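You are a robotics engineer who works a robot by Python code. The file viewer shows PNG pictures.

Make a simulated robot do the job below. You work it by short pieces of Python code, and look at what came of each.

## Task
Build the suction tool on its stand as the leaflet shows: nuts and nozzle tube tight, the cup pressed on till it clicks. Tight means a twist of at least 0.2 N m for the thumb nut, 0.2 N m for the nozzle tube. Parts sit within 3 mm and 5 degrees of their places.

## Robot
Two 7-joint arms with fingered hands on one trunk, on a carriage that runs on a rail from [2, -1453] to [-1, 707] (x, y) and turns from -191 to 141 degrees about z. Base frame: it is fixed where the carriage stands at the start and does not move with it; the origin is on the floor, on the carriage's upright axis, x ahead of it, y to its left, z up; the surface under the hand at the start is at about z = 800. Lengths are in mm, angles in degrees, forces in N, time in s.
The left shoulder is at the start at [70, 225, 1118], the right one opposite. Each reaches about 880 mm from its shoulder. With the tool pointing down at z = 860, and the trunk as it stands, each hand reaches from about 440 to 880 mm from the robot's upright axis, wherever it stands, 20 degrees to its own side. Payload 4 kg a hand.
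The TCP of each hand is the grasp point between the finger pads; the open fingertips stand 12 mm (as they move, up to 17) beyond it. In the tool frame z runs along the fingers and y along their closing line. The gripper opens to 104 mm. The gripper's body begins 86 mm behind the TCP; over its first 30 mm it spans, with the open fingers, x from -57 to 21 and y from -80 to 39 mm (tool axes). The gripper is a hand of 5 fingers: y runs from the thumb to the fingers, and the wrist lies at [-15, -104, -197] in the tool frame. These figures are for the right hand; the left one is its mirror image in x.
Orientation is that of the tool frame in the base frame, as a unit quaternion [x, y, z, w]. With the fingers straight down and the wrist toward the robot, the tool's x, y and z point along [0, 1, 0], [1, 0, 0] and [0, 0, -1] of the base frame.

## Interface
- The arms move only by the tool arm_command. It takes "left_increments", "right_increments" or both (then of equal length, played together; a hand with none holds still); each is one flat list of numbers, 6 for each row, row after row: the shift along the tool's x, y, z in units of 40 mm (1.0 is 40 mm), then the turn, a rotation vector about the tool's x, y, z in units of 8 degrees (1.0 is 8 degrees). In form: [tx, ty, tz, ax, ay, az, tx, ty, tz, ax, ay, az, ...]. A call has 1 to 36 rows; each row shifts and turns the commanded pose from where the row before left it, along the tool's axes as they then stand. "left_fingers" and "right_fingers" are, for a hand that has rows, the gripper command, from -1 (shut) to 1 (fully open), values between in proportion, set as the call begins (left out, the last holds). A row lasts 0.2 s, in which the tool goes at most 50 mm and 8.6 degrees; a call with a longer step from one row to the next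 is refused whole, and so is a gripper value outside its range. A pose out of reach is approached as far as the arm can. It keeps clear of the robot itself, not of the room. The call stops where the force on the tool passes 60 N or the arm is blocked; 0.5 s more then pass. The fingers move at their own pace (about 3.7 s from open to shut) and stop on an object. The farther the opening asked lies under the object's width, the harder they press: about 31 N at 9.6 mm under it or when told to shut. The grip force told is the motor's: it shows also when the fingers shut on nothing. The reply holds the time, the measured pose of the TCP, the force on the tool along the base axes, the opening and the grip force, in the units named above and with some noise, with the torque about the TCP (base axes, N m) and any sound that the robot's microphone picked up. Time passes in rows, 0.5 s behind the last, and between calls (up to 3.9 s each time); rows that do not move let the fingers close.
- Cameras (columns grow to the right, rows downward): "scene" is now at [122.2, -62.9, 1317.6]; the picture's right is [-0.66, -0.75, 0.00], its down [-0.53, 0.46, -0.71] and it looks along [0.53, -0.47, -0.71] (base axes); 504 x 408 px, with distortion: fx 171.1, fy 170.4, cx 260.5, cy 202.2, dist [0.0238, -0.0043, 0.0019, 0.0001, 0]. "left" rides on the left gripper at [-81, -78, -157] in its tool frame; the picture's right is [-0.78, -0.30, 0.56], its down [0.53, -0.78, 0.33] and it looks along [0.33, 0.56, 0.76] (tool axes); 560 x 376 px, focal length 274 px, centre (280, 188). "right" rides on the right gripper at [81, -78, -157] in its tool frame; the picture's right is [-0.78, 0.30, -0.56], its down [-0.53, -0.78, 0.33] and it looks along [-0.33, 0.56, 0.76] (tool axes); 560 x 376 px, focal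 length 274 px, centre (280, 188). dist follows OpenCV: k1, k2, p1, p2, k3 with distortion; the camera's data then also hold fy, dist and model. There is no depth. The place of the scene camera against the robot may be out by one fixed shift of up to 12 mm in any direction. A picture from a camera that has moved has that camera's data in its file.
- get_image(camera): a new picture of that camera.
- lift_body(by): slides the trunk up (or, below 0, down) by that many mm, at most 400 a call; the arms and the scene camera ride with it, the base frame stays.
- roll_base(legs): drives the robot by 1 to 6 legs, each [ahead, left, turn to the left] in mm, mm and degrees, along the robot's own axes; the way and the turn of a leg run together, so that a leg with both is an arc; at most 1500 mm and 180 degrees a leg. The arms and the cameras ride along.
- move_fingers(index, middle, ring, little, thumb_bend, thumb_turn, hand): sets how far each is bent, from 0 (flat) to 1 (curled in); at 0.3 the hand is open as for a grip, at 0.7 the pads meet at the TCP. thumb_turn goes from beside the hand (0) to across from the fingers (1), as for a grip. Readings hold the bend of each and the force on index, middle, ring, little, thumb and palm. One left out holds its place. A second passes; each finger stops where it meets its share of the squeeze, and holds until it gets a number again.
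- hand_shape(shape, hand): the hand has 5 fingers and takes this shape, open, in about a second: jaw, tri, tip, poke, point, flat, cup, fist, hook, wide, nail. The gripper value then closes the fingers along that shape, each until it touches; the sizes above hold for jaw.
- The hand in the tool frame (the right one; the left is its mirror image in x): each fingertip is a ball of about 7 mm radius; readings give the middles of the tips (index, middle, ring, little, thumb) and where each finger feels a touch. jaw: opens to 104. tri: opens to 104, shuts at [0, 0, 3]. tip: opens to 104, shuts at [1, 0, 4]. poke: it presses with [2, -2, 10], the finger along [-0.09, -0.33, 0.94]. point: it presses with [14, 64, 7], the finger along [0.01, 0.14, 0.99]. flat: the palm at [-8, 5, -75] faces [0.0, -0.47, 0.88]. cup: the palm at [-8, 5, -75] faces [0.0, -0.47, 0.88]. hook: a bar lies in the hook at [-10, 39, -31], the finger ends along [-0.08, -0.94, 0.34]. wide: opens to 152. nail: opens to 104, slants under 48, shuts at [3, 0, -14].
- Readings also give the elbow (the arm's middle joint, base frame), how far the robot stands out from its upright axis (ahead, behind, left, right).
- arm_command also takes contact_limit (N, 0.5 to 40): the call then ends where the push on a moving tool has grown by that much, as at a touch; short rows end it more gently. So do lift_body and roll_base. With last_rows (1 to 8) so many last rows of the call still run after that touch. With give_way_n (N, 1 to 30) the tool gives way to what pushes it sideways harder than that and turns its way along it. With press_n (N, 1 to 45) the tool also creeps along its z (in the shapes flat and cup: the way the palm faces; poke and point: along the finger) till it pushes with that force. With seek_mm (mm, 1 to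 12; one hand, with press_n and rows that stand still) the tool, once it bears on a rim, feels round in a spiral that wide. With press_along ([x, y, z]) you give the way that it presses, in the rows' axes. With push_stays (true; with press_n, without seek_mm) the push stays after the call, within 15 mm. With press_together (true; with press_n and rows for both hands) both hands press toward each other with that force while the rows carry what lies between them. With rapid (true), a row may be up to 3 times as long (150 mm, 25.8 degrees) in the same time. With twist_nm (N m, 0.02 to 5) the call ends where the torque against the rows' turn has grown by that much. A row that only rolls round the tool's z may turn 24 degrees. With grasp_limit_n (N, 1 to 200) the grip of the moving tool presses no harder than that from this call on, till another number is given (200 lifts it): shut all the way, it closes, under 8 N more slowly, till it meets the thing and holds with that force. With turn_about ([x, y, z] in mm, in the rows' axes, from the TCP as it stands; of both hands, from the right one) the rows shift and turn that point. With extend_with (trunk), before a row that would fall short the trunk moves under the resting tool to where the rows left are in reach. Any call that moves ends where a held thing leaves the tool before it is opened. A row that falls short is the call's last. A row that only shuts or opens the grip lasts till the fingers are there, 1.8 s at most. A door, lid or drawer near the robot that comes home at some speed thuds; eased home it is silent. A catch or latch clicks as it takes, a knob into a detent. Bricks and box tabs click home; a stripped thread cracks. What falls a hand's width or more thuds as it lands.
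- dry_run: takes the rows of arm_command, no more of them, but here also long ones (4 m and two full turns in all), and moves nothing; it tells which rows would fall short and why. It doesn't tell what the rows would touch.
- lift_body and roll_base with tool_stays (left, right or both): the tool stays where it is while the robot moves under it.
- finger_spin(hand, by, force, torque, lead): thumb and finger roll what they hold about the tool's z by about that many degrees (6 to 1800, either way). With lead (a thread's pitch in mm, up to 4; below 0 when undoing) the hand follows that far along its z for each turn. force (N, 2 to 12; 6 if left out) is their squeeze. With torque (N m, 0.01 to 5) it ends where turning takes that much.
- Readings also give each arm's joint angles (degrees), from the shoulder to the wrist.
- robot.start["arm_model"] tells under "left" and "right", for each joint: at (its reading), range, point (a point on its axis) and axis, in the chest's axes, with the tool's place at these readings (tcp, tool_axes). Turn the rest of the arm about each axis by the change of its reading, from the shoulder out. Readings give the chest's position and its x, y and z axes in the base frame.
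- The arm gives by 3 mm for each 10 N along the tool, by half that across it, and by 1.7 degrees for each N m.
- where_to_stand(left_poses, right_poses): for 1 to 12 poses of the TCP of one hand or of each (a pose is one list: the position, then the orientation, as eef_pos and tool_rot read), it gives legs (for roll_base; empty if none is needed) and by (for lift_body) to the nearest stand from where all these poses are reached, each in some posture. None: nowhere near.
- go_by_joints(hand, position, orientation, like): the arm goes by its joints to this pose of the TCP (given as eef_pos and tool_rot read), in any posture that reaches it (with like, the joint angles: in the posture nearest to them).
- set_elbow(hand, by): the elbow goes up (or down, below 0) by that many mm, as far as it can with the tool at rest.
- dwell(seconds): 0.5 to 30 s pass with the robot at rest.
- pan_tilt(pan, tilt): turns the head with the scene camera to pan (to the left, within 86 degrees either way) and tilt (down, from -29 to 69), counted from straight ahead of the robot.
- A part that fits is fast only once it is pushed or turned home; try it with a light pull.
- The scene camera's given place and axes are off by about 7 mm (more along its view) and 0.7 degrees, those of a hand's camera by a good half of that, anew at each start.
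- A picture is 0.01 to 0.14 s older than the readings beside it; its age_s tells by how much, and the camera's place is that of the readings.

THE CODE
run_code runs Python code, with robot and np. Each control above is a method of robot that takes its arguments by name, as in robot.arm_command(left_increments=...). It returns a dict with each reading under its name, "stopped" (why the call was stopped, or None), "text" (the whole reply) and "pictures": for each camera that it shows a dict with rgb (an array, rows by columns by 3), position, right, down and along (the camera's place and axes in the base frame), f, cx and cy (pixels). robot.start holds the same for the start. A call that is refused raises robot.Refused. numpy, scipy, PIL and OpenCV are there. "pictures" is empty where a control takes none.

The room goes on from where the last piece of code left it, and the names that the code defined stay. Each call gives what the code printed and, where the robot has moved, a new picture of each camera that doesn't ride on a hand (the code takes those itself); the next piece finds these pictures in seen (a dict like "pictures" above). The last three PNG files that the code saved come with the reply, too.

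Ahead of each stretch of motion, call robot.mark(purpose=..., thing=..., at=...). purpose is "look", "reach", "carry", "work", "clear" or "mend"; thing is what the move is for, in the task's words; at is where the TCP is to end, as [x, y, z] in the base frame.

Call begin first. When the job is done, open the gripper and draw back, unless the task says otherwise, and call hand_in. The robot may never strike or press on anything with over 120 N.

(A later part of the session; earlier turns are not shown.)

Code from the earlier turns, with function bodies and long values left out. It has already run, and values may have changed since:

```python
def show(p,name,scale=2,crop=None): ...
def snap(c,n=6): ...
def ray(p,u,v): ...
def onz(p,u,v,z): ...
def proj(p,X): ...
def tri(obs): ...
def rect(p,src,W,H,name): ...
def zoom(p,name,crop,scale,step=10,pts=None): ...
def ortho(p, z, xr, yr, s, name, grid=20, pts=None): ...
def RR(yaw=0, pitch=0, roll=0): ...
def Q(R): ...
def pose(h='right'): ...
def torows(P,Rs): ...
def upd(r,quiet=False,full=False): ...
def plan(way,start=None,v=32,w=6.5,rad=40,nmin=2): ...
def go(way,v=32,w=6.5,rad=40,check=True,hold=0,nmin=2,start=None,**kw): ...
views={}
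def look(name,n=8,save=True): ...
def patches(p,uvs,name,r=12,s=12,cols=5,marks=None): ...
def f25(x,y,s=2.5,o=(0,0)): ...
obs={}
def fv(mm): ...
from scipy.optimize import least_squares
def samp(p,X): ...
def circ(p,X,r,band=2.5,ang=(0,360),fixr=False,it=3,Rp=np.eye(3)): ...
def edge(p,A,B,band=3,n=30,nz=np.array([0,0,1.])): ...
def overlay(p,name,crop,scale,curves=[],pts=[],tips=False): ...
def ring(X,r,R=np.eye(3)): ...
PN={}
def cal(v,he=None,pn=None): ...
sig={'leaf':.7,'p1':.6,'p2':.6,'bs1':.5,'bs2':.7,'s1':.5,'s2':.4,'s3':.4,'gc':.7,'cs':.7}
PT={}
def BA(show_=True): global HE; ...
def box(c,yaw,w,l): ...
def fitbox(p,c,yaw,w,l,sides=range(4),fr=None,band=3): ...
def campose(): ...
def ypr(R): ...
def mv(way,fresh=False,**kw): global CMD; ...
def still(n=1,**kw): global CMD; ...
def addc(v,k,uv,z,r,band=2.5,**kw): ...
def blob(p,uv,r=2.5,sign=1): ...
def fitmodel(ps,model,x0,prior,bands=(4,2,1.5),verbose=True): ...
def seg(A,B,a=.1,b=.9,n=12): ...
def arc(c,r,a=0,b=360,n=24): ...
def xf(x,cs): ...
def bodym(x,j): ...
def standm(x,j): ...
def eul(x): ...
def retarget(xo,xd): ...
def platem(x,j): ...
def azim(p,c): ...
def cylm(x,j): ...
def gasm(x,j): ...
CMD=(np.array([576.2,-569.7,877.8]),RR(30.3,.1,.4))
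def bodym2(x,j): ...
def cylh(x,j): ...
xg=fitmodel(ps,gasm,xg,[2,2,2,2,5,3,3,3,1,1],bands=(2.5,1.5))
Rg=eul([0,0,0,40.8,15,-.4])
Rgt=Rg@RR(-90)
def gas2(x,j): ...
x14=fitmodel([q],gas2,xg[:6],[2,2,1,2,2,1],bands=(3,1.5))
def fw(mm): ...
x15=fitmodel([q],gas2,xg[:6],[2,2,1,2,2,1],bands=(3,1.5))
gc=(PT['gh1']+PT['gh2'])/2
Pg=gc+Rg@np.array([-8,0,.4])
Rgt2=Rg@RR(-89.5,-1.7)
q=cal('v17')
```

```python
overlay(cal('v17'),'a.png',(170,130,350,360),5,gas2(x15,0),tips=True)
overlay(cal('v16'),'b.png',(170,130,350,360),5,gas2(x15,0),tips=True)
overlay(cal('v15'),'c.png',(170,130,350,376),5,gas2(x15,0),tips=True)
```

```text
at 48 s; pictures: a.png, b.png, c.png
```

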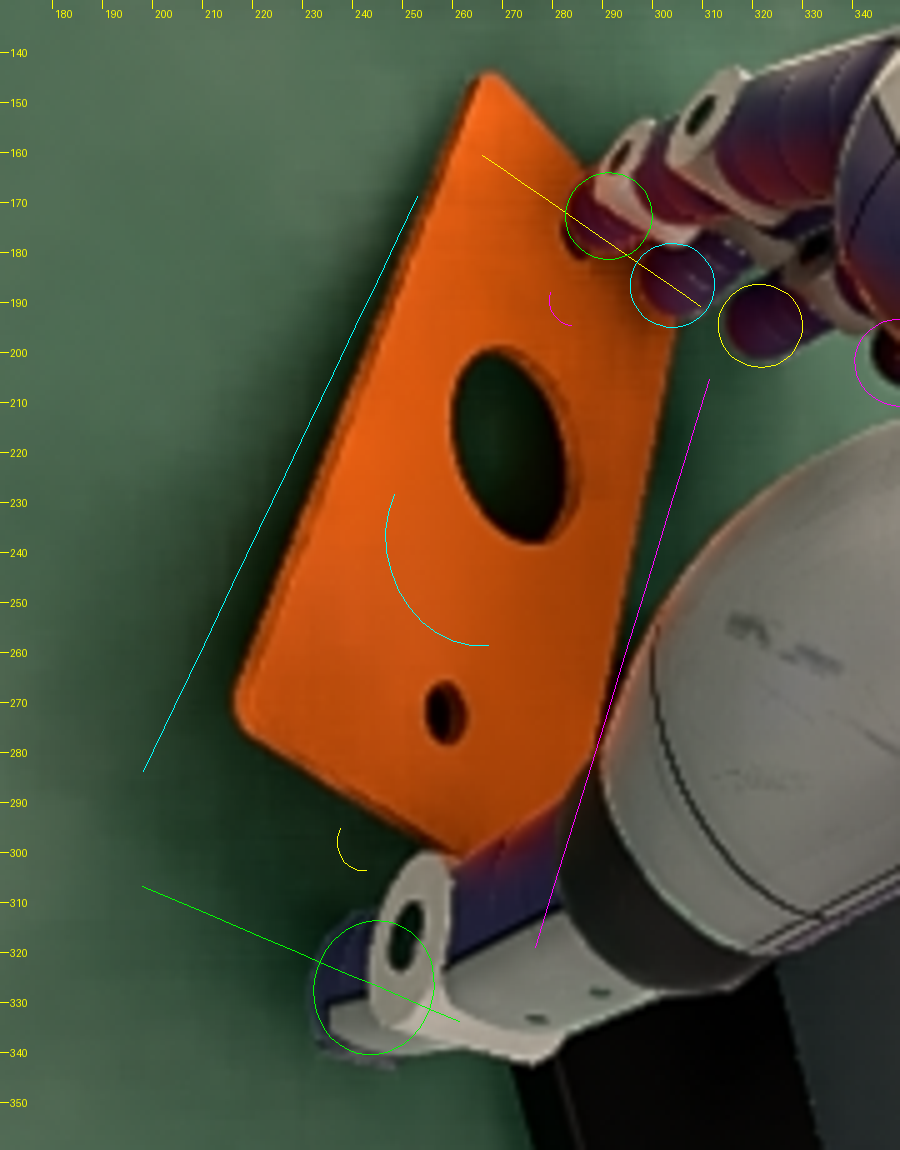

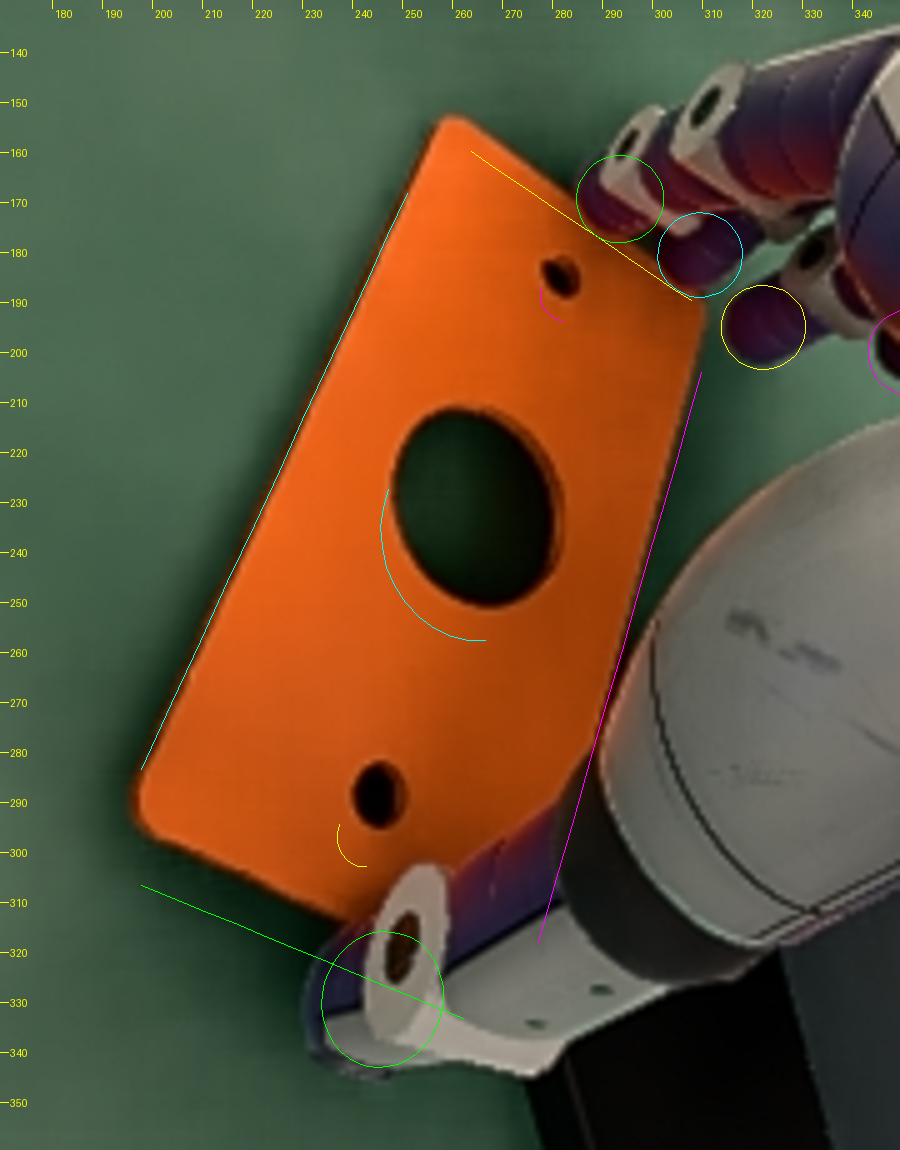

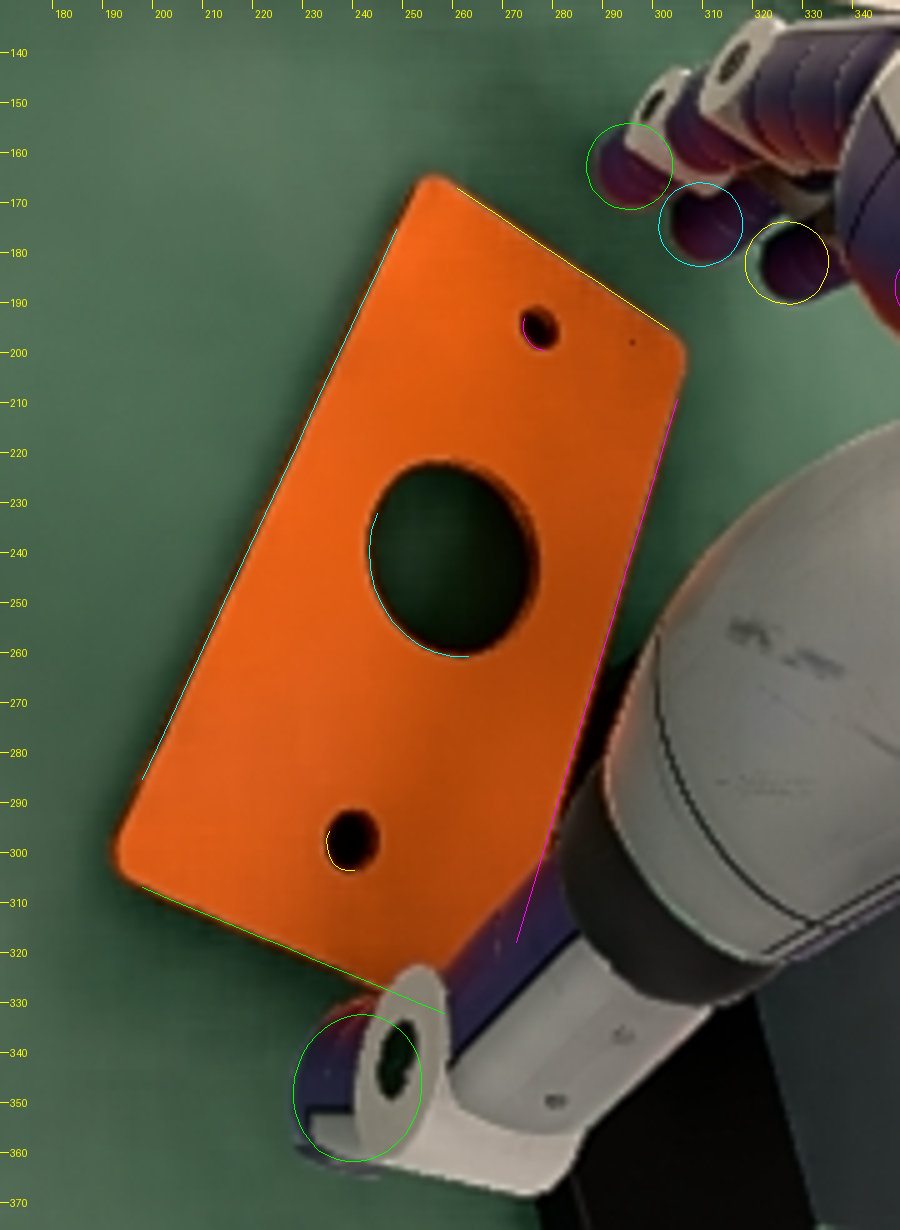

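```python
def pnp(q,P,uv,x0,pr):
    P=np.array(P,float);uv=np.array(uv,float);x0=np.array(x0,float)
    f=least_squares(lambda x:np.r_[(proj(q,xf(x,[P])[0])-uv).ravel(),(x-x0)/pr],x0);print('pnp',f.x.round(1),np.abs(f.fun).max().round(1));return f.x
q=cal('v17')
x=pnp(q,[[27,54,0],[27,-54,0],[0,41,0],[0,0,0]],[[218,272],[268,143.5],[259,272],[272.5,218.5]],x15,[30,30,20,20,30,30])
def gas3(x,j):
    T=box([0,0,0],0,56,110);B=box([0,0,-3],0,56,110)
    return xf(x,[seg(B[0],B[1]),seg(T[1],T[2],.08,.35,6),seg(T[2],T[3],.2,.7),seg(B[3],B[4],.4,.9),arc([0,0,0],14,0,120,12),arc([0,41,0],3.5,0,120,8)])
x17=fitmodel([q],gas3,x,[5,5,5,5,5,5],bands=(4,3,1.5))
overlay(q,'a.png',(170,130,350,360),5,gas3(x17,0),tips=True)
print(xf(x17,[box([0,0,-3],0,56,110)])[0].round(1))
print([(q['tcp']+q['R']@np.array(t)).round(1) for t in list(q['tips'])+[[7.1,58.7,6.8],[-7.2,60.4,11.4]]])
```

```text
pnp [ 577.3 -455.   812.5   40.     1.4    8. ] 1.0
fit [ 577.14 -455.5   811.93   39.97    0.29    8.4 ] sd [0.19 0.66 0.69 0.46 0.37 0.45] med 0.12 n 65
[[ 563.4 -395.5  816.9]
 [ 633.2 -478.9  800.8]
 [ 590.3 -514.9  801.1]
 [ 520.5 -431.4  817.1]
 [ 563.4 -395.5  816.9]]
[array([ 605.3, -491.2,  810. ]), array([ 591.5, -500.3,  812. ]), array([ 581. , -510.3,  820.2]), array([ 570.3, -516. ,  840.5]), array([ 525.1, -407.4,  813. ]), array([ 604.9, -490.7,  804.5]), array([ 594.7, -501.8,  803.7])]
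at 48 s; pictures: a.png
```

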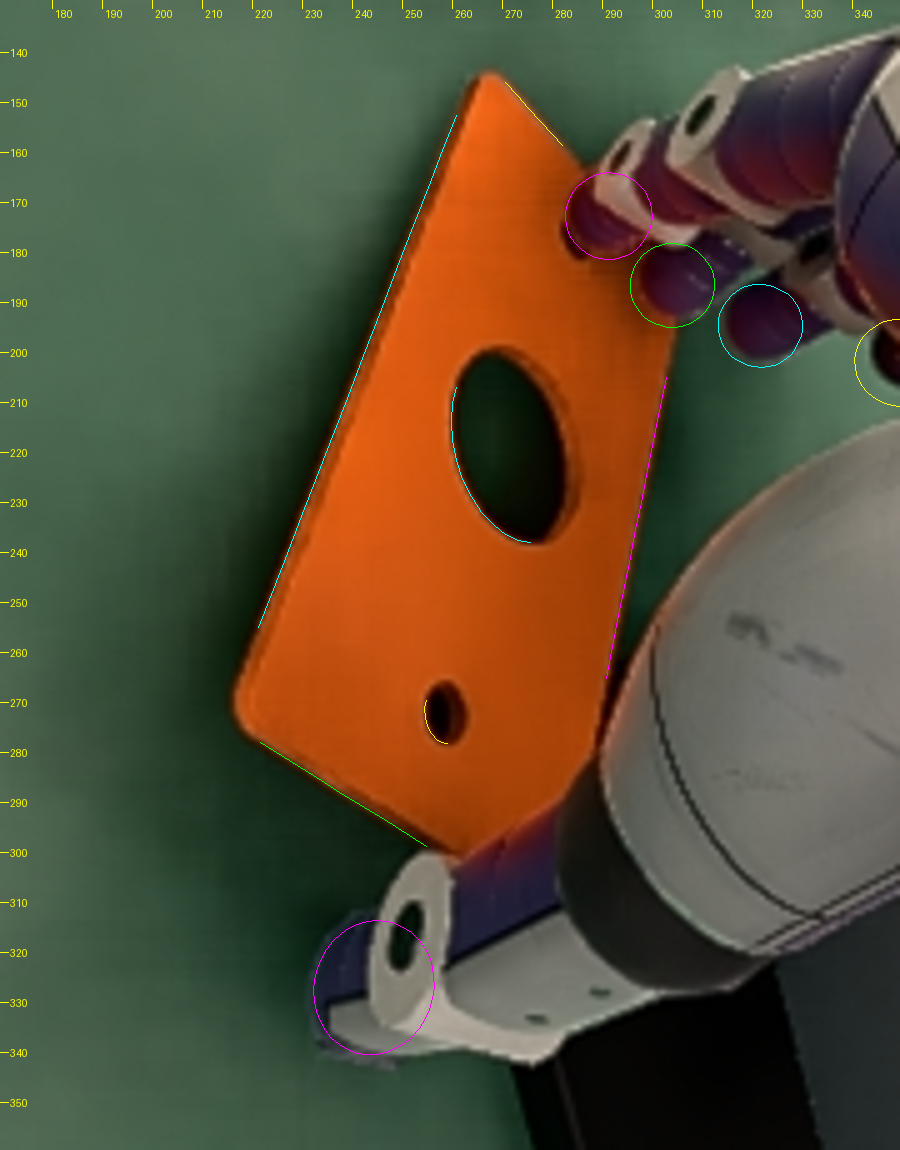

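```python
c=CMD
robot.mark(purpose='mend',thing='gasket',at=[574,-457,832])
mv([(c[0]+[0,0,18],c[1]),(c[0]+[12,-9,21],c[1])],v=9,rad=3)
p=look('v18')
```

```text
time_s: 49.4 | eef_pos: [573.7, -458.8, 832.6] | ft_force: [0.4, -0.9, 0.6] | wrist_torque: [-0.01, 0.06, -0.03] | opening: 93.1 | grip_force: 0.1 | bend: [0.33, 0.32, 0.32, 0.33, 0.36, 0.98] | finger forces: [0.0, 0.0, 0.0, 0.0, 0.0, 0.1] | fingertips: [[6.7, 54.9, 4.4], [-11.7, 56.1, 4.1], [-26.8, 57.5, -0.4], [-42.9, 54.1, -18.5], [0.0, -56.7, 2.3]] | joint angles: [31.4, 39.2, -29.0, 80.7, 8.8, -90.4, 57.7] | right joints allow a turn about the tool's z of: [80.0, -130.0] | yaw,pitch,roll [-49.11  -1.7  -15.07] | stopped None
   rows 6 err [-0.3 -1.  -0.5]
at 49 s; pictures: scene, v.png
```

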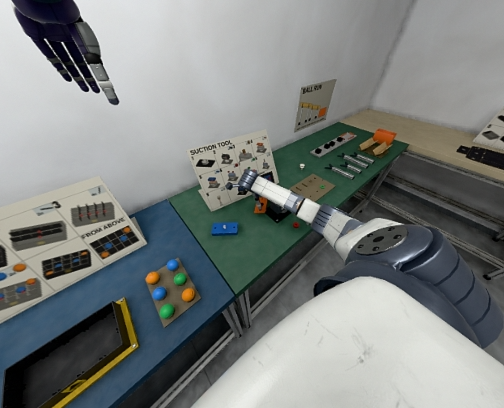

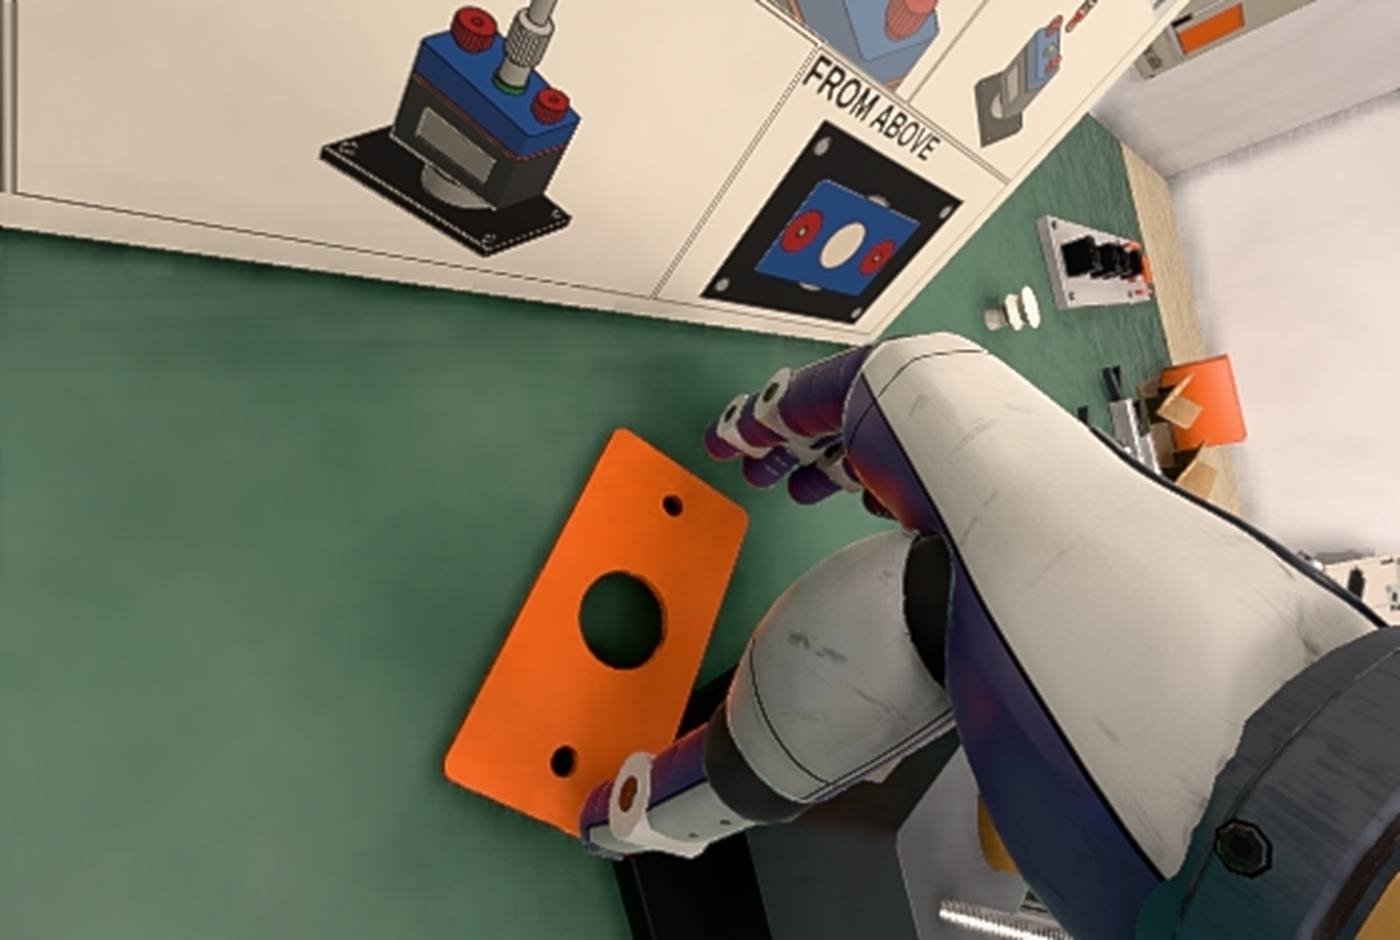

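```python
obs['v18']=dict(l1=f25(823,146),l2=f25(721.5,286),l3=f25(802,231.5),l4=f25(944,212.5),l5=f25(856,312),l6=f25(877,257))
for v in ['v14','v15']:
    q=cal(v);print({k:(proj(q,PT[k])[0]-obs[v][k]).round(1) for k in obs[v]})
BA()
q=cal('v18')
x=pnp(q,[[27,54,0],[27,-54,0],[0,41,0],[0,0,0],[0,-41,0],[-27,-54,0]],[f25(448,771),f25(623,430),f25(564,762),f25(623.5,619),f25(673,506),f25(747,515)],x15,[30,30,2,20,30,30])
def gas4(x,j):
    T=box([0,0,0],0,56,110);B=box([0,0,-3],0,56,110)
    return xf(x,[seg(T[0],T[1]),seg(T[1],T[2]),seg(T[2],T[3],.1,.7),seg(T[3],T[4],.4,.9),arc([0,0,0],14,0,120,12),arc([0,41,0],3.5,0,120,8),arc([0,-41,0],3.5,0,120,8)])
x18=fitmodel([q],gas4,x,[5,5,2,5,5,5],bands=(3,1.5))
overlay(q,'a.png',(170,130,350,360),5,gas4(x18,0),tips=True)
print(xf(x18,[box([0,0,-3],0,56,110)])[0].round(1),q['tcp'],CMD[0])
```

```text
{'gh1': array([-0.,  0.]), 'gh2': array([0.3, 0. ]), 'l1': array([-0.1, -0.1]), 'l2': array([ 0. , -0.1]), 'l4': array([-0.1,  2.6]), 'l3': array([ 0.1, -0.2])}
{'gh1': array([-0.1, -0. ]), 'gh2': array([-0.1, -0.1]), 'l1': array([ 0.1, -0.2]), 'l2': array([0. , 0.1]), 'l3': array([-0. , -0.1]), 'l4': array([-0.2,  2.9]), 'l5': array([-0.1, -0.2]), 'l6': array([ 0.1, -0.1])}
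HE [-0.8   2.16  1.32 -0.05  0.12  0.17] [0.5  0.55 0.97 0.08 0.08 0.08] cost 115.7
v1 [-0.7  -0.55  0.11 -0.02  0.04 -0.04] max bs2 0.4
v0 [ 0.38 -0.02  0.25 -0.03 -0.09 -0.01] max s1 0.55
v2 [ 0.8   0.14  0.14  0.09 -0.02  0.08] max gh2 0.42
v0b [ 0.34  0.01  0.25 -0.03 -0.08 -0.01] max s1 0.57
v3 [-0.43 -0.49 -1.12  0.02  0.09 -0.06] max gh2 0.34
v4 [ 0.13  0.1   0.5  -0.   -0.06  0.05] max s3 0.21
v10 [ 0.02 -0.17  0.86 -0.04 -0.01  0.06] max l4 0.23
v9 [-0.27  0.03 -0.11  0.    0.01 -0.  ] max gh2 0.19
v6 [-0.06  0.69 -0.51  0.02  0.    0.02] max s4 0.42
v14 [-0.48 -0.09 -0.12  0.07  0.02 -0.1 ] max l4 3.06
v15 [ 0.97  0.35 -0.42  0.12 -0.03  0.  ] max l4 3.39
v18 [-0.4   0.04 -0.06 -0.11  0.03 -0.03] max l4 0.56
bp [ 366.2 -324.8  849. ] [0.6 0.6 1.3]
bs1 [ 380.6 -286.5  880.1] [0.7 0.6 1.5]
bs2 [ 352.8 -363.2  880.1] [0.7 0.7 1.6]
ch1 [ 587.8 -199.4  820.1] [0.9 0.6 1.2]
ch2 [ 537.1 -263.3  820.1] [0.8 0.5 1.2]
cs [ 561.5 -230.9  836.1] [3.  0.7 3.2]
ft [ 574.8 -569.6  825.4] [0.8 0.9 1.1]
gc [ 565.6 -442.   813. ] [2.2 1.5 2.8]
gh1 [ 540.5 -412.9  811. ] [0.5 0.5 0.9]
gh2 [ 594.4 -474.1  811.2] [0.4 0.4 0.9]
l1 [ 694.2 -528.   868.7] [0.5 0.5 0.9]
l2 [ 667.  -524.4  821.4] [0.4 0.4 0.9]
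l3 [ 678. -546.  845.] [0.5 0.5 0.9]
l4 [ 682.2 -623.3  868.7] [0.6 0.5 0.9]
l5 [ 654.4 -619.7  821.4] [0.5 0.5 0.9]
l6 [ 670.6 -601.7  845.1] [0.5 0.5 0.9]
leaf [ 696.4 -239.   806.3] [13.5  2.4 13.3]
p1 [ 484.3 -488.1  846.3] [2.  2.  3.7]
p2 [ 484.6 -528.3  846.3] [2.  2.4 3.7]
s1 [ 526.6 -442.   813.5] [0.7 0.5 1.3]
s2 [ 526.5 -581.6  813.5] [0.6 0.6 1.3]
s3 [ 446.7 -441.7  813.5] [0.5 0.5 1.3]
s4 [ 446.9 -582.5  813.5] [0.6 0.9 1.3]
pnp [ 570.6 -454.   808.4   41.    14.    -1.7] 0.6
fit [ 571.28 -452.48  810.28   40.6    16.57   -0.66] sd [0.19 0.29 0.46 0.19 0.52 0.4 ] med 0.085 n 82
[[ 555.1 -394.   798.8]
 [ 627.  -477.2  800. ]
 [ 586.2 -512.2  816. ]
 [ 514.4 -428.9  814.8]
 [ 555.1 -394.   798.8]] [ 573.30039311 -458.76237008  832.53753999] [ 574.03192365 -457.81833345  833.05875843]
at 49 s; pictures: a.png
```

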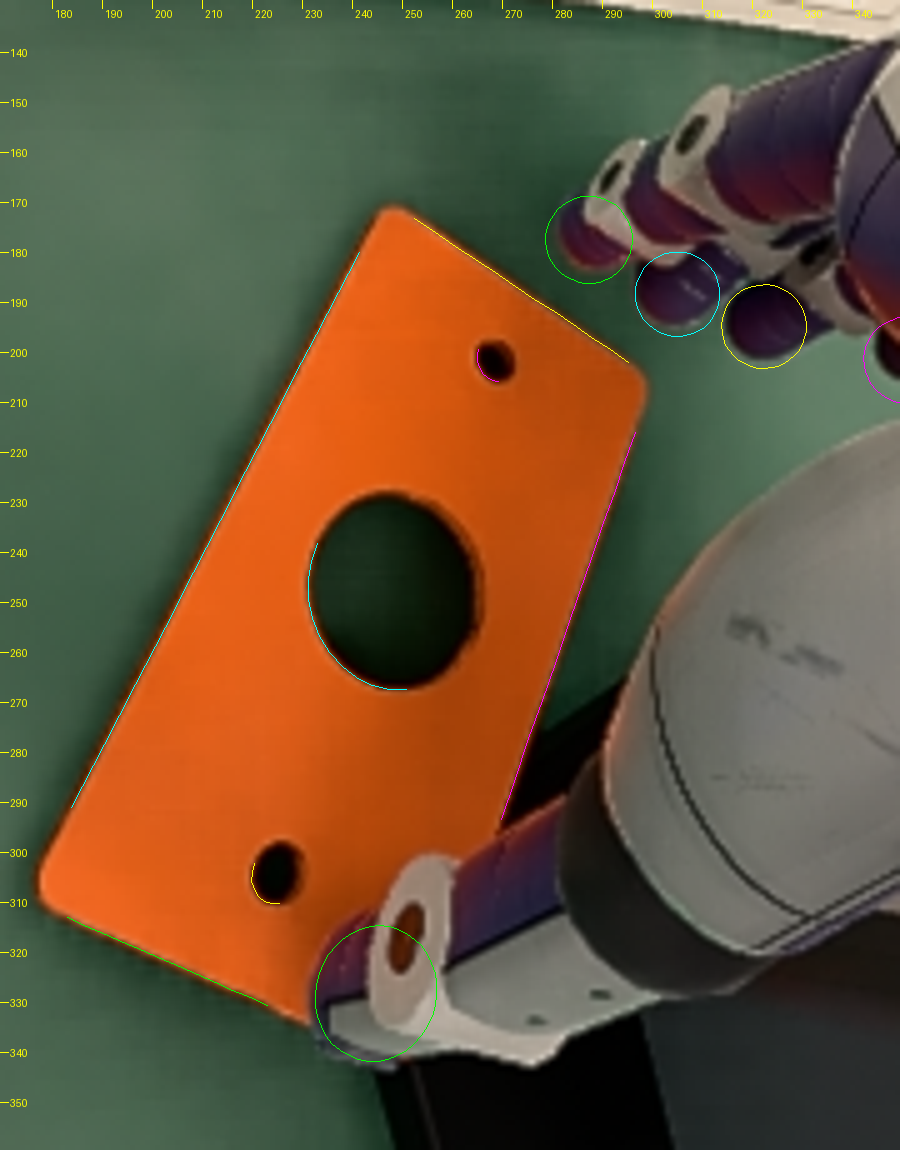

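```python
for v in ['v14','v15']: obs[v].pop('l4')
BA(False)
Rg=eul([0,0,0,40.6,15.5,0]);Pg=np.array([571.4,-452.3,810.8])+Rg@[-8.5,0,-1.5];Pg[2]=810.5;Pg[:2]+=[.4,.6];print(Pg)
Rgt=eul([0,0,0,40.6,13,0])@RR(-90,-.3)
robot.mark(purpose='mend',thing='gasket',at=[float(a) for a in Pg.round()])
mv([(Pg+[2,2,17],Rgt)],v=3,right_fingers=fw(126))
mv([(Pg,Rgt)],v=6,contact_limit=3)
p=look('v19',save=False);q=cal('v19');overlay(q,'a.png',(170,130,350,376),5,gas4(x18,0),tips=True)
x19=fitmodel([q],gas4,x18,[5,5,2,5,5,5],bands=(3,1.5));print(q['R'].T@(x19[:3]-q['tcp']))
```

```text
HE [-0.88  1.88  1.36 -0.13  0.19  0.21] [0.5  0.54 0.97 0.08 0.08 0.08] cost 49.6
[ 565.27655624 -457.29126753  810.5       ]
time_s: 50.8 | eef_pos: [567.1, -455.6, 826.2] | ft_force: [0.8, 0.4, 0.9] | wrist_torque: [-0.02, 0.02, -0.01] | opening: 125.8 | grip_force: 0.1 | bend: [0.24, 0.24, 0.23, 0.17, 0.0, 1.0] | finger forces: [0.0, 0.1, 0.0, 0.1, 0.1, 0.0] | fingertips: [[6.2, 69.8, -3.9], [-10.7, 70.0, -2.6], [-27.7, 69.4, -6.9], [-42.9, 66.8, -26.8], [-0.1, -70.5, -4.0]] | joint angles: [28.3, 40.0, -27.8, 83.7, 8.5, -89.1, 60.4] | right joints allow a turn about the tool's z of: [90.0, -130.0] | yaw,pitch,roll [-49.44  -0.6  -12.88] | stopped None
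   rows 5 err [-0.2 -0.3 -1.3]
time_s: 52.1 | eef_pos: [566.4, -458.5, 810.9] | ft_force: [-1.3, 0.1, 0.0] | wrist_torque: [0.01, -0.03, 0.0] | opening: 125.8 | grip_force: 0.0 | bend: [0.24, 0.24, 0.23, 0.17, 0.0, 1.0] | finger forces: [0.0, 0.0, 0.0, 0.0, 0.0, 0.0] | fingertips: [[6.2, 69.8, -3.9], [-10.7, 70.0, -2.6], [-27.7, 69.4, -6.9], [-42.9, 66.8, -26.8], [-0.1, -70.5, -4.0]] | joint angles: [27.3, 39.5, -28.0, 82.0, 7.8, -86.9, 61.0] | right joints allow a turn about the tool's z of: [80.0, -130.0] | yaw,pitch,roll [-49.45  -0.64 -12.98] | stopped None
   rows 5 err [ 1.1 -1.2  0.4]
fit [ 572.09 -452.72  810.34   40.57   16.26   -0.59] sd [0.15 0.31 0.42 0.17 0.49 0.34] med 0.125 n 82
[ 8.00026694 -0.68246834 -1.26070802]
at 52 s; pictures: scene, a.png
```

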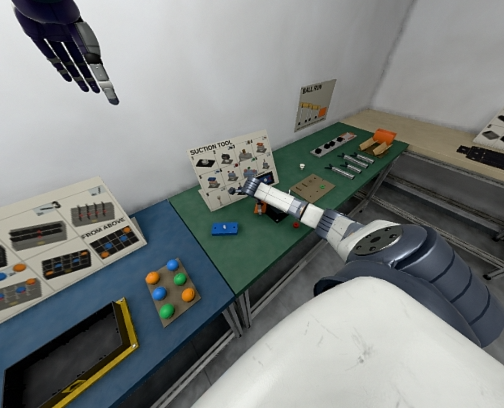

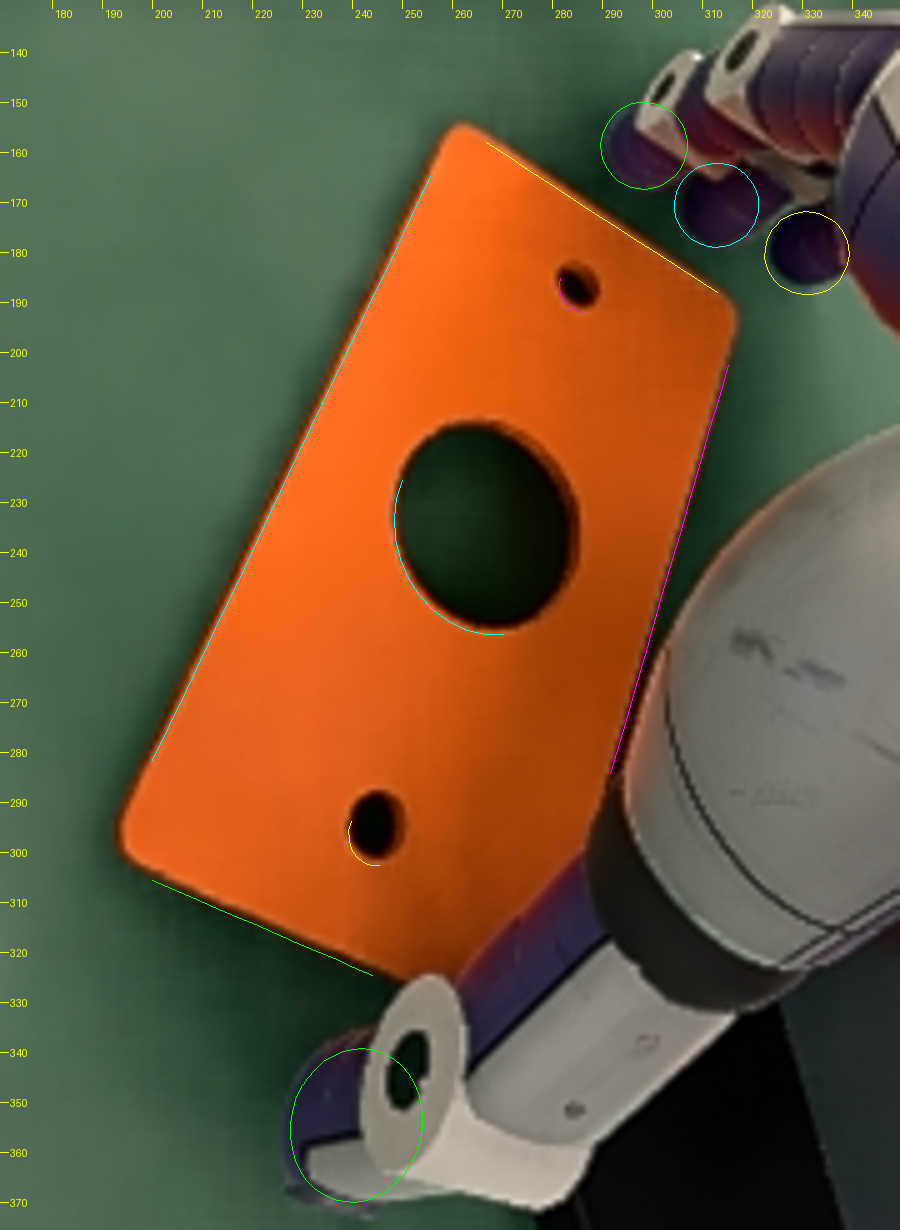

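```python
still(1,right_fingers=fw(98),grasp_limit_n=6)
p=look('v20',save=False);q=cal('v20');overlay(q,'a.png',(170,130,350,376),5,gas4(x19,0),tips=True)
```

```text
time_s: 53.2 | eef_pos: [565.4, -458.8, 811.7] | ft_force: [-0.2, 0.5, 1.7] | mean force: [0.15, 0.28, 0.6] | wrist_torque: [0.03, 0.06, -0.05] | opening: 99.7 | grip_force: 4.8 | bend: [0.29, 0.29, 0.34, 0.33, 0.34, 0.97] | finger forces: [4.0, 1.8, 0.1, 0.1, 5.5, 0.0] | fingertips: [[6.0, 61.6, 2.0], [-11.7, 59.6, 3.2], [-27.8, 55.2, -0.2], [-43.2, 54.4, -16.7], [0.0, -60.4, 0.7]] | touch: [[6.3, 55.7, -2.3], [-10.8, 54.4, -0.1], -, -, [-0.6, -55.3, -0.9]] | joint angles: [27.3, 39.5, -28.0, 82.1, 7.8, -86.9, 61.0] | right joints allow a turn about the tool's z of: [80.0, -130.0] | yaw,pitch,roll [-49.44  -0.6  -12.88] | stopped None
at 53 s; pictures: scene, a.png
```

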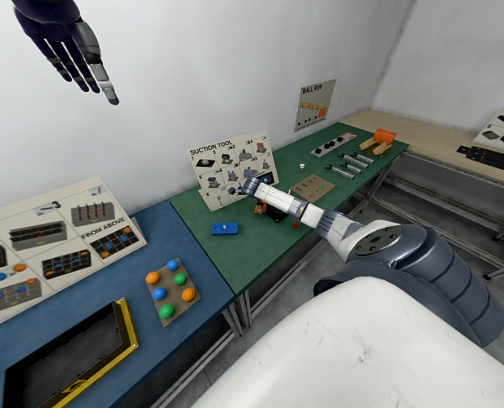

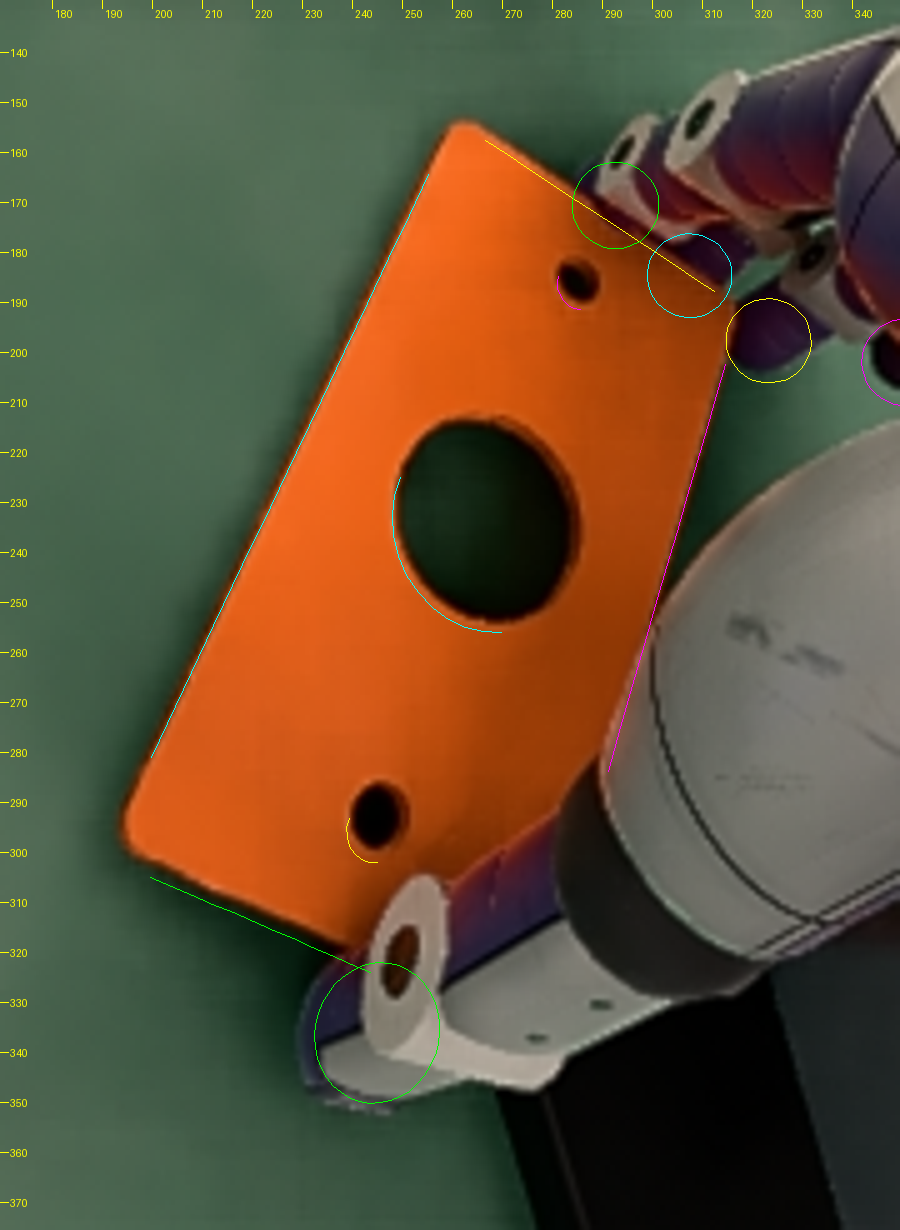

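```python
x20=fitmodel([q],gas4,x19,[5,5,2,5,5,5],bands=(4,3,1.5))
robot.mark(purpose='carry',thing='gasket',at=[479,-512,880])
c=CMD
t1=retarget(x20,[572,-462,925,15,2,0]);t2=retarget(x20,[487,-511.8,930,-.8,0,0]);t3=retarget(x20,[487,-511.8,920,-.8,0,0]);print(t3[0],ypr(t3[1]))
mv([(c[0]+[2,2,25],c[1]),t1,t2,t3],v=20,w=5,rad=25)
p=look('v21')
```

```text
fit [ 573.06 -453.94  810.03   40.68   16.43   -0.66] sd [0.15 0.33 0.45 0.19 0.55 0.39] med 0.125 n 76
[ 479.14972198 -509.13750597  918.19702176] [-90.86  -0.98   3.43]
time_s: 56.6 | eef_pos: [478.7, -509.2, 918.2] | ft_force: [0.2, -0.4, 0.5] | wrist_torque: [-0.02, 0.0, 0.0] | opening: 105.2 | grip_force: 5.6 | bend: [0.29, 0.3, 0.34, 0.33, 0.34, 0.97] | finger forces: [4.4, 1.1, 0.1, 0.1, 5.4, 0.0] | fingertips: [[6.3, 60.0, 2.3], [-10.7, 58.3, 3.1], [-27.8, 55.2, -0.2], [-43.2, 54.4, -16.7], [-0.1, -62.1, 1.6]] | touch: [[6.8, 53.6, 0.6], [-11.0, 54.3, 0.3], -, -, [0.3, -55.4, 1.2]] | joint angles: [16.0, 44.4, -4.2, 102.9, 9.2, -112.9, 89.6] | right joints allow a turn about the tool's z of: [0.0, -260.0] | yaw,pitch,roll [-90.77  -1.17   3.43] | stopped None
   rows 15 err [-0.4 -0.1  0. ]
at 57 s; pictures: scene, v.png
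```

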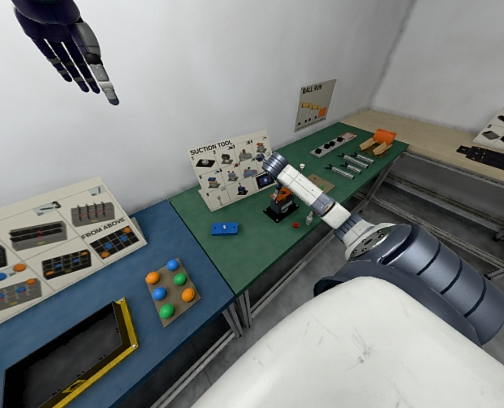

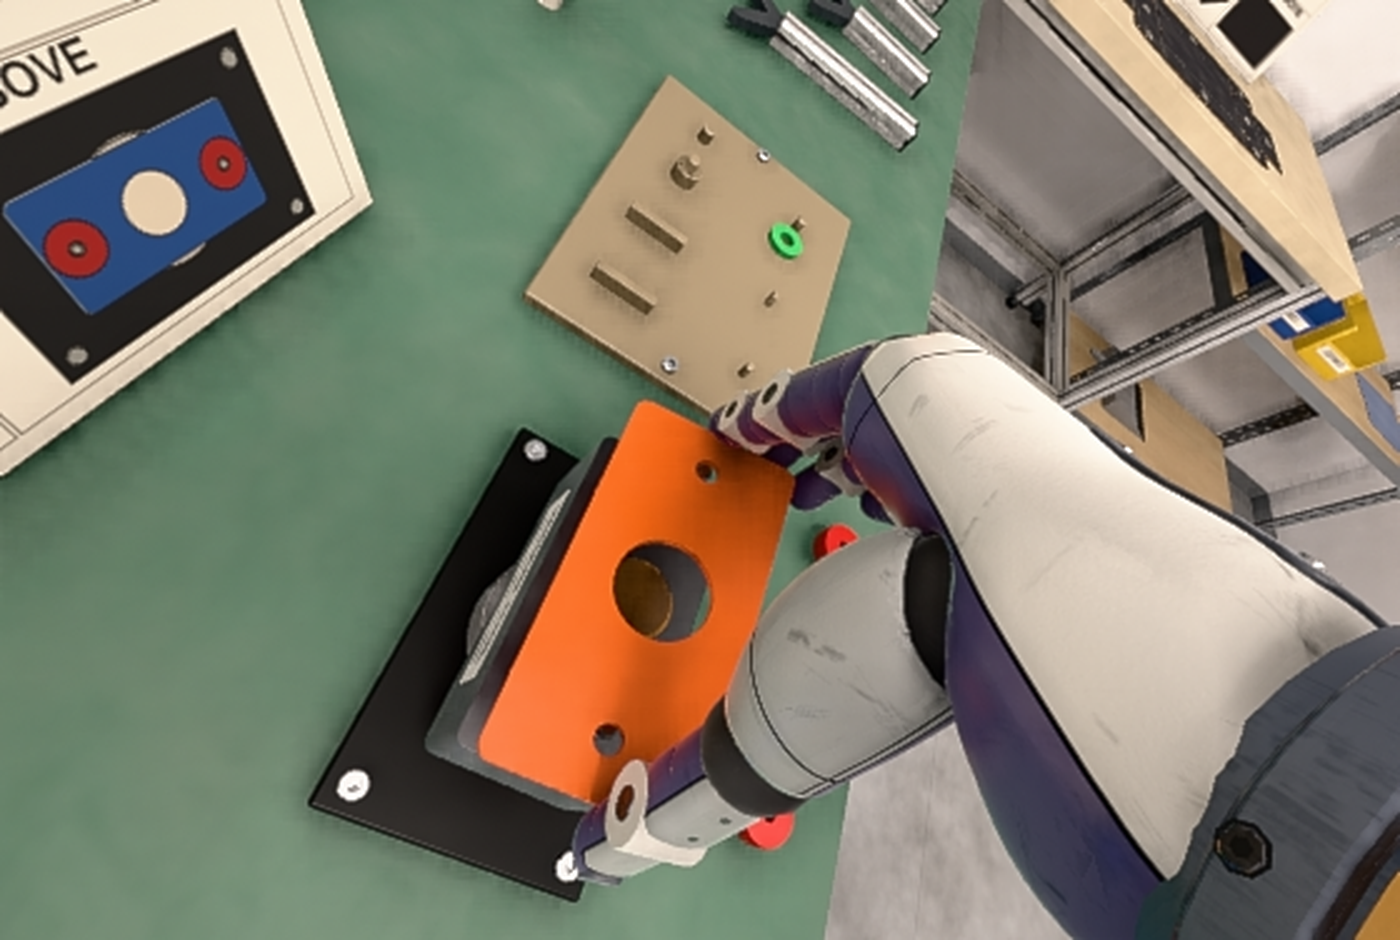

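```python
obs['v21']=dict(s1=f25(353.5,786),s2=f25(536,450),l2=f25(77,356),l3=f25(77,248),l4=f25(229,58),l5=f25(297,207),l6=f25(224,164),ring=f25(787,239.5),n1=f25(770,820),n2=f25(843,546))
obs['v0']['ring']=f25(1185,966,4,(70,70));sig.update(ring=.6,n1=1,n2=1)
BA(False);print(PN['v21'].round(2),[(k,PT[k].round(1)) for k in ['ring','n1','n2','s1','s2','s3','s4']])
q=cal('v21')
def gas5(x,j):
    T=box([0,0,0],0,56,110);B=box([0,0,-x[6]],0,56,110)
    return xf(x,[seg(B[0],B[1]),seg(T[1],T[2],.08,.4,6),seg(T[2],T[3],.1,.6),seg(B[3],B[4],.4,.9),arc([0,0,0],14,0,120,12),arc([0,0,-x[6]],14,180,300,12),arc([0,41,0],3.5,0,120,8),arc([0,-41,0],3.5,0,120,8)])
x21=fitmodel([q],gas5,[487,-511,920,-.8,0,0,2],[5,5,2,3,3,3,1],bands=(4,3,1.5))
def bodym3(x,j):
    T=box([0,0,0],0,56,110);B=box([0,0,-48],0,56,110)
    return xf(x,[seg(T[0],T[1]),seg(T[3],T[4],.5,.9,5),seg(B[3],B[4],.2,.9),seg(B[0],B[1],.05,.25,6),seg(B[0],B[1],.8,.95,5),seg(T[1],T[2],.08,.25,3),arc([0,0,11.7],12.9,170,300,12)])
xb=fitmodel([q],bodym3,[487,-511.7,878,-.8,0,0],[5,5,1,2,.2,.2],bands=(3,1.5))
overlay(q,'a.png',(160,150,330,340),6,gas5(x21,0)+bodym3(xb,0)+xf(xb,[ring([0,s*41,31.3],3) for s in(-1,1)]));print(q['tcp'])
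overlay(q,'b.png',(225,175,300,310),9)
```

```text
HE [-0.91  1.11  1.56 -0.12  0.19  0.18] [0.44 0.45 0.97 0.07 0.07 0.08] cost 56.6
[ 0.33  0.49 -0.26  0.01  0.    0.1 ] [('ring', array([ 449.8, -806.4,  812.9])), ('n1', array([ 368.8, -483.1,  818.1])), ('n2', array([ 359.8, -623.6,  815. ])), ('s1', array([ 525.6, -441.6,  813.7])), ('s2', array([ 525.6, -581.5,  813.7])), ('s3', array([ 445.8, -441.3,  813.7])), ('s4', array([ 445.9, -581.8,  813.7]))]
fit [ 488.42 -507.98  923.91   -0.35   -0.77   -0.19    4.5 ] sd [0.28 0.29 0.82 0.29 0.73 0.84 0.62] med 0.24 n 60
fit [ 485.95 -511.62  880.06   -0.7     0.03   -0.04] sd [0.18 0.2  0.76 0.17 0.16 0.18] med 0.105 n 52
[ 479.03402648 -508.71472954  917.94439303]
at 57 s; pictures: a.png, b.png
```

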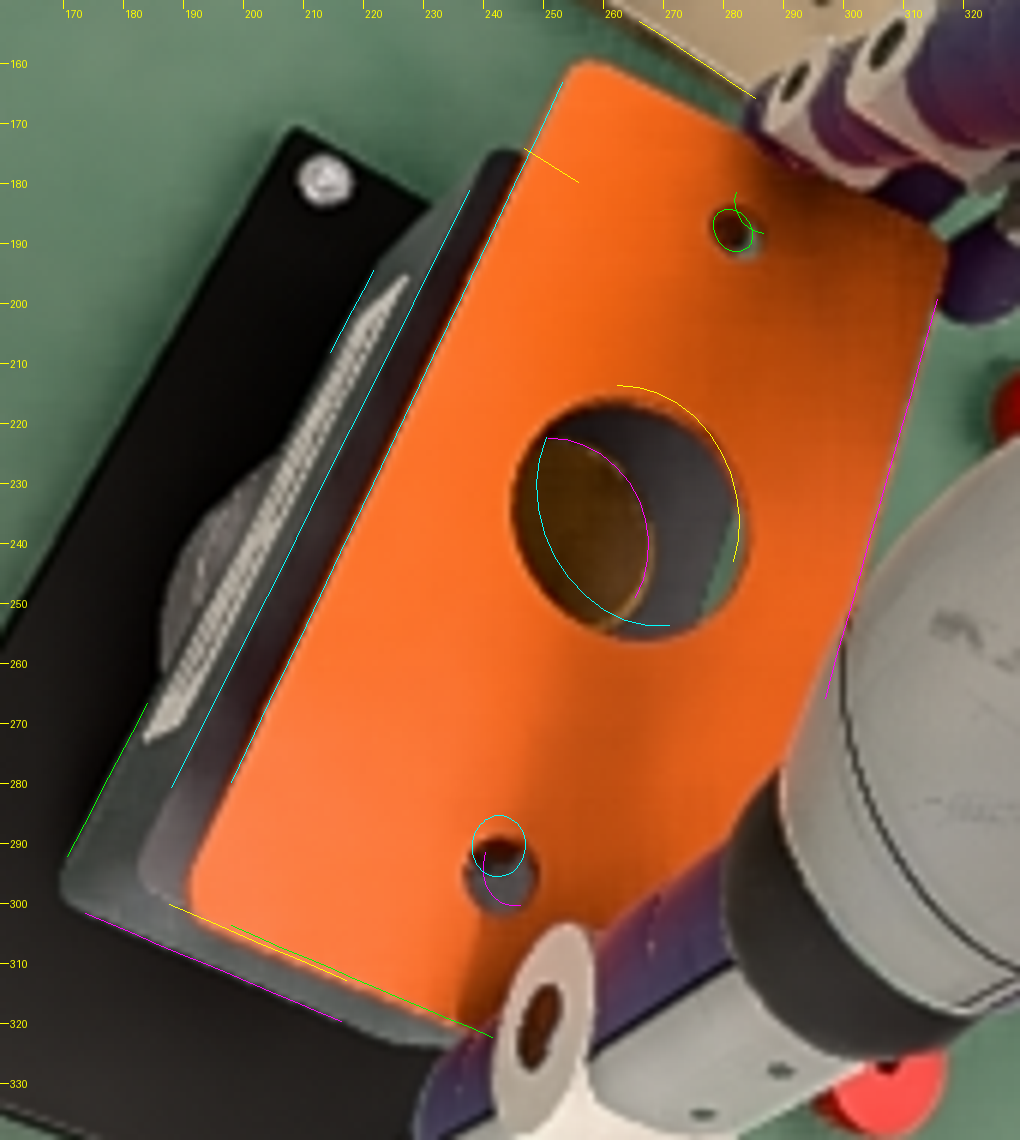

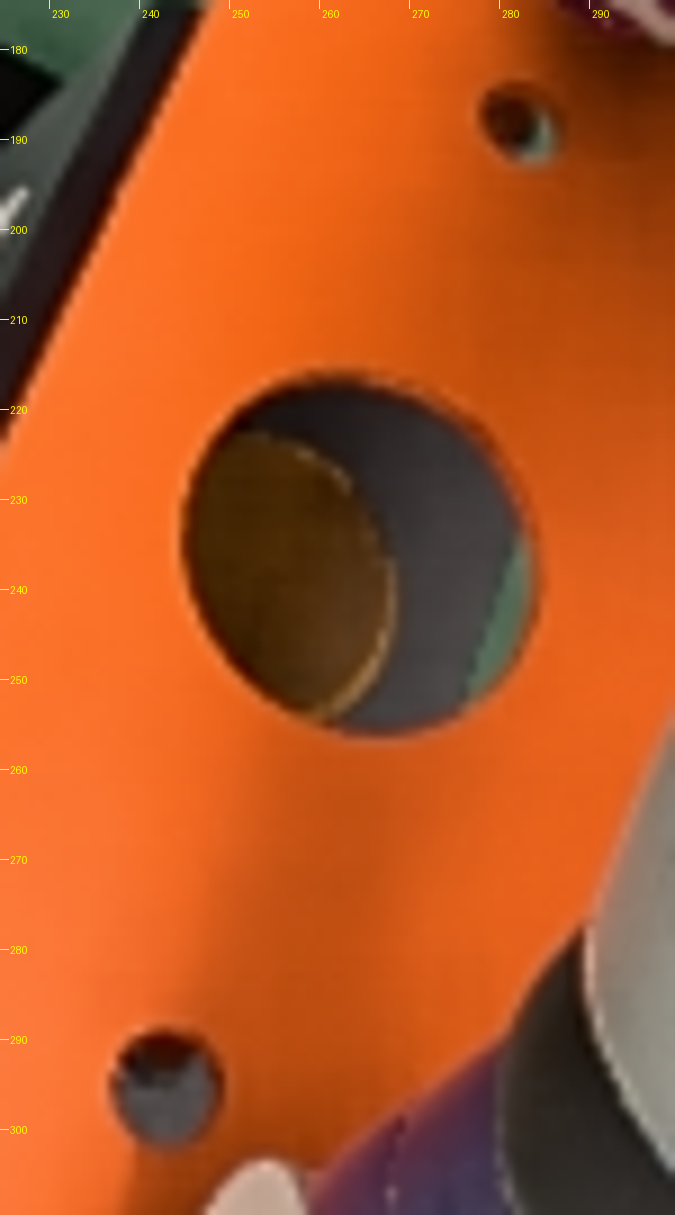

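```python
x=pnp(q,[[26.8,53.8,0],[26.8,-53.8,0],[0,41,0],[0,0,0],[0,-41,0],[-26.8,-53.8,0]],[[193,300],[256.5,159.7],[243,295.2],[264.8,235.3],[282.2,188.3],[316.5,190]],[487,-511,920,-.8,0,0],[30,30,20,20,30,30])
x21=fitmodel([q],gas5,[*x,2],[5,5,2,3,3,3,1],bands=(2,1.5))
overlay(q,'a.png',(160,150,330,340),6,gas5(x21,0))
xb=fitmodel([q],bodym3,[486,-511.7,878,-.8,0,0],[5,5,.2,2,.2,.2],bands=(3,1.5))
print(onz(q,242.5,289.6,909.3),onz(q,280.3,187.2,909.3))
```

```text
pnp [ 486.3 -508.8  914.8    0.1    9.3   -1.4] 0.3
fit [ 487.35 -507.86  917.2    -0.3    10.43   -0.45    1.59] sd [0.16 0.16 0.47 0.17 0.92 0.5  0.4 ] med 0.145 n 84
fit [ 488.39 -510.81  884.34   -1.57    3.32   -0.66] sd [0.31 0.23 0.87 0.27 0.33 0.28] med 0.24 n 50
[ 486.02326525 -471.44957982  909.3       ] [ 486.01188293 -553.89237223  909.3       ]
at 57 s; pictures: a.png
```

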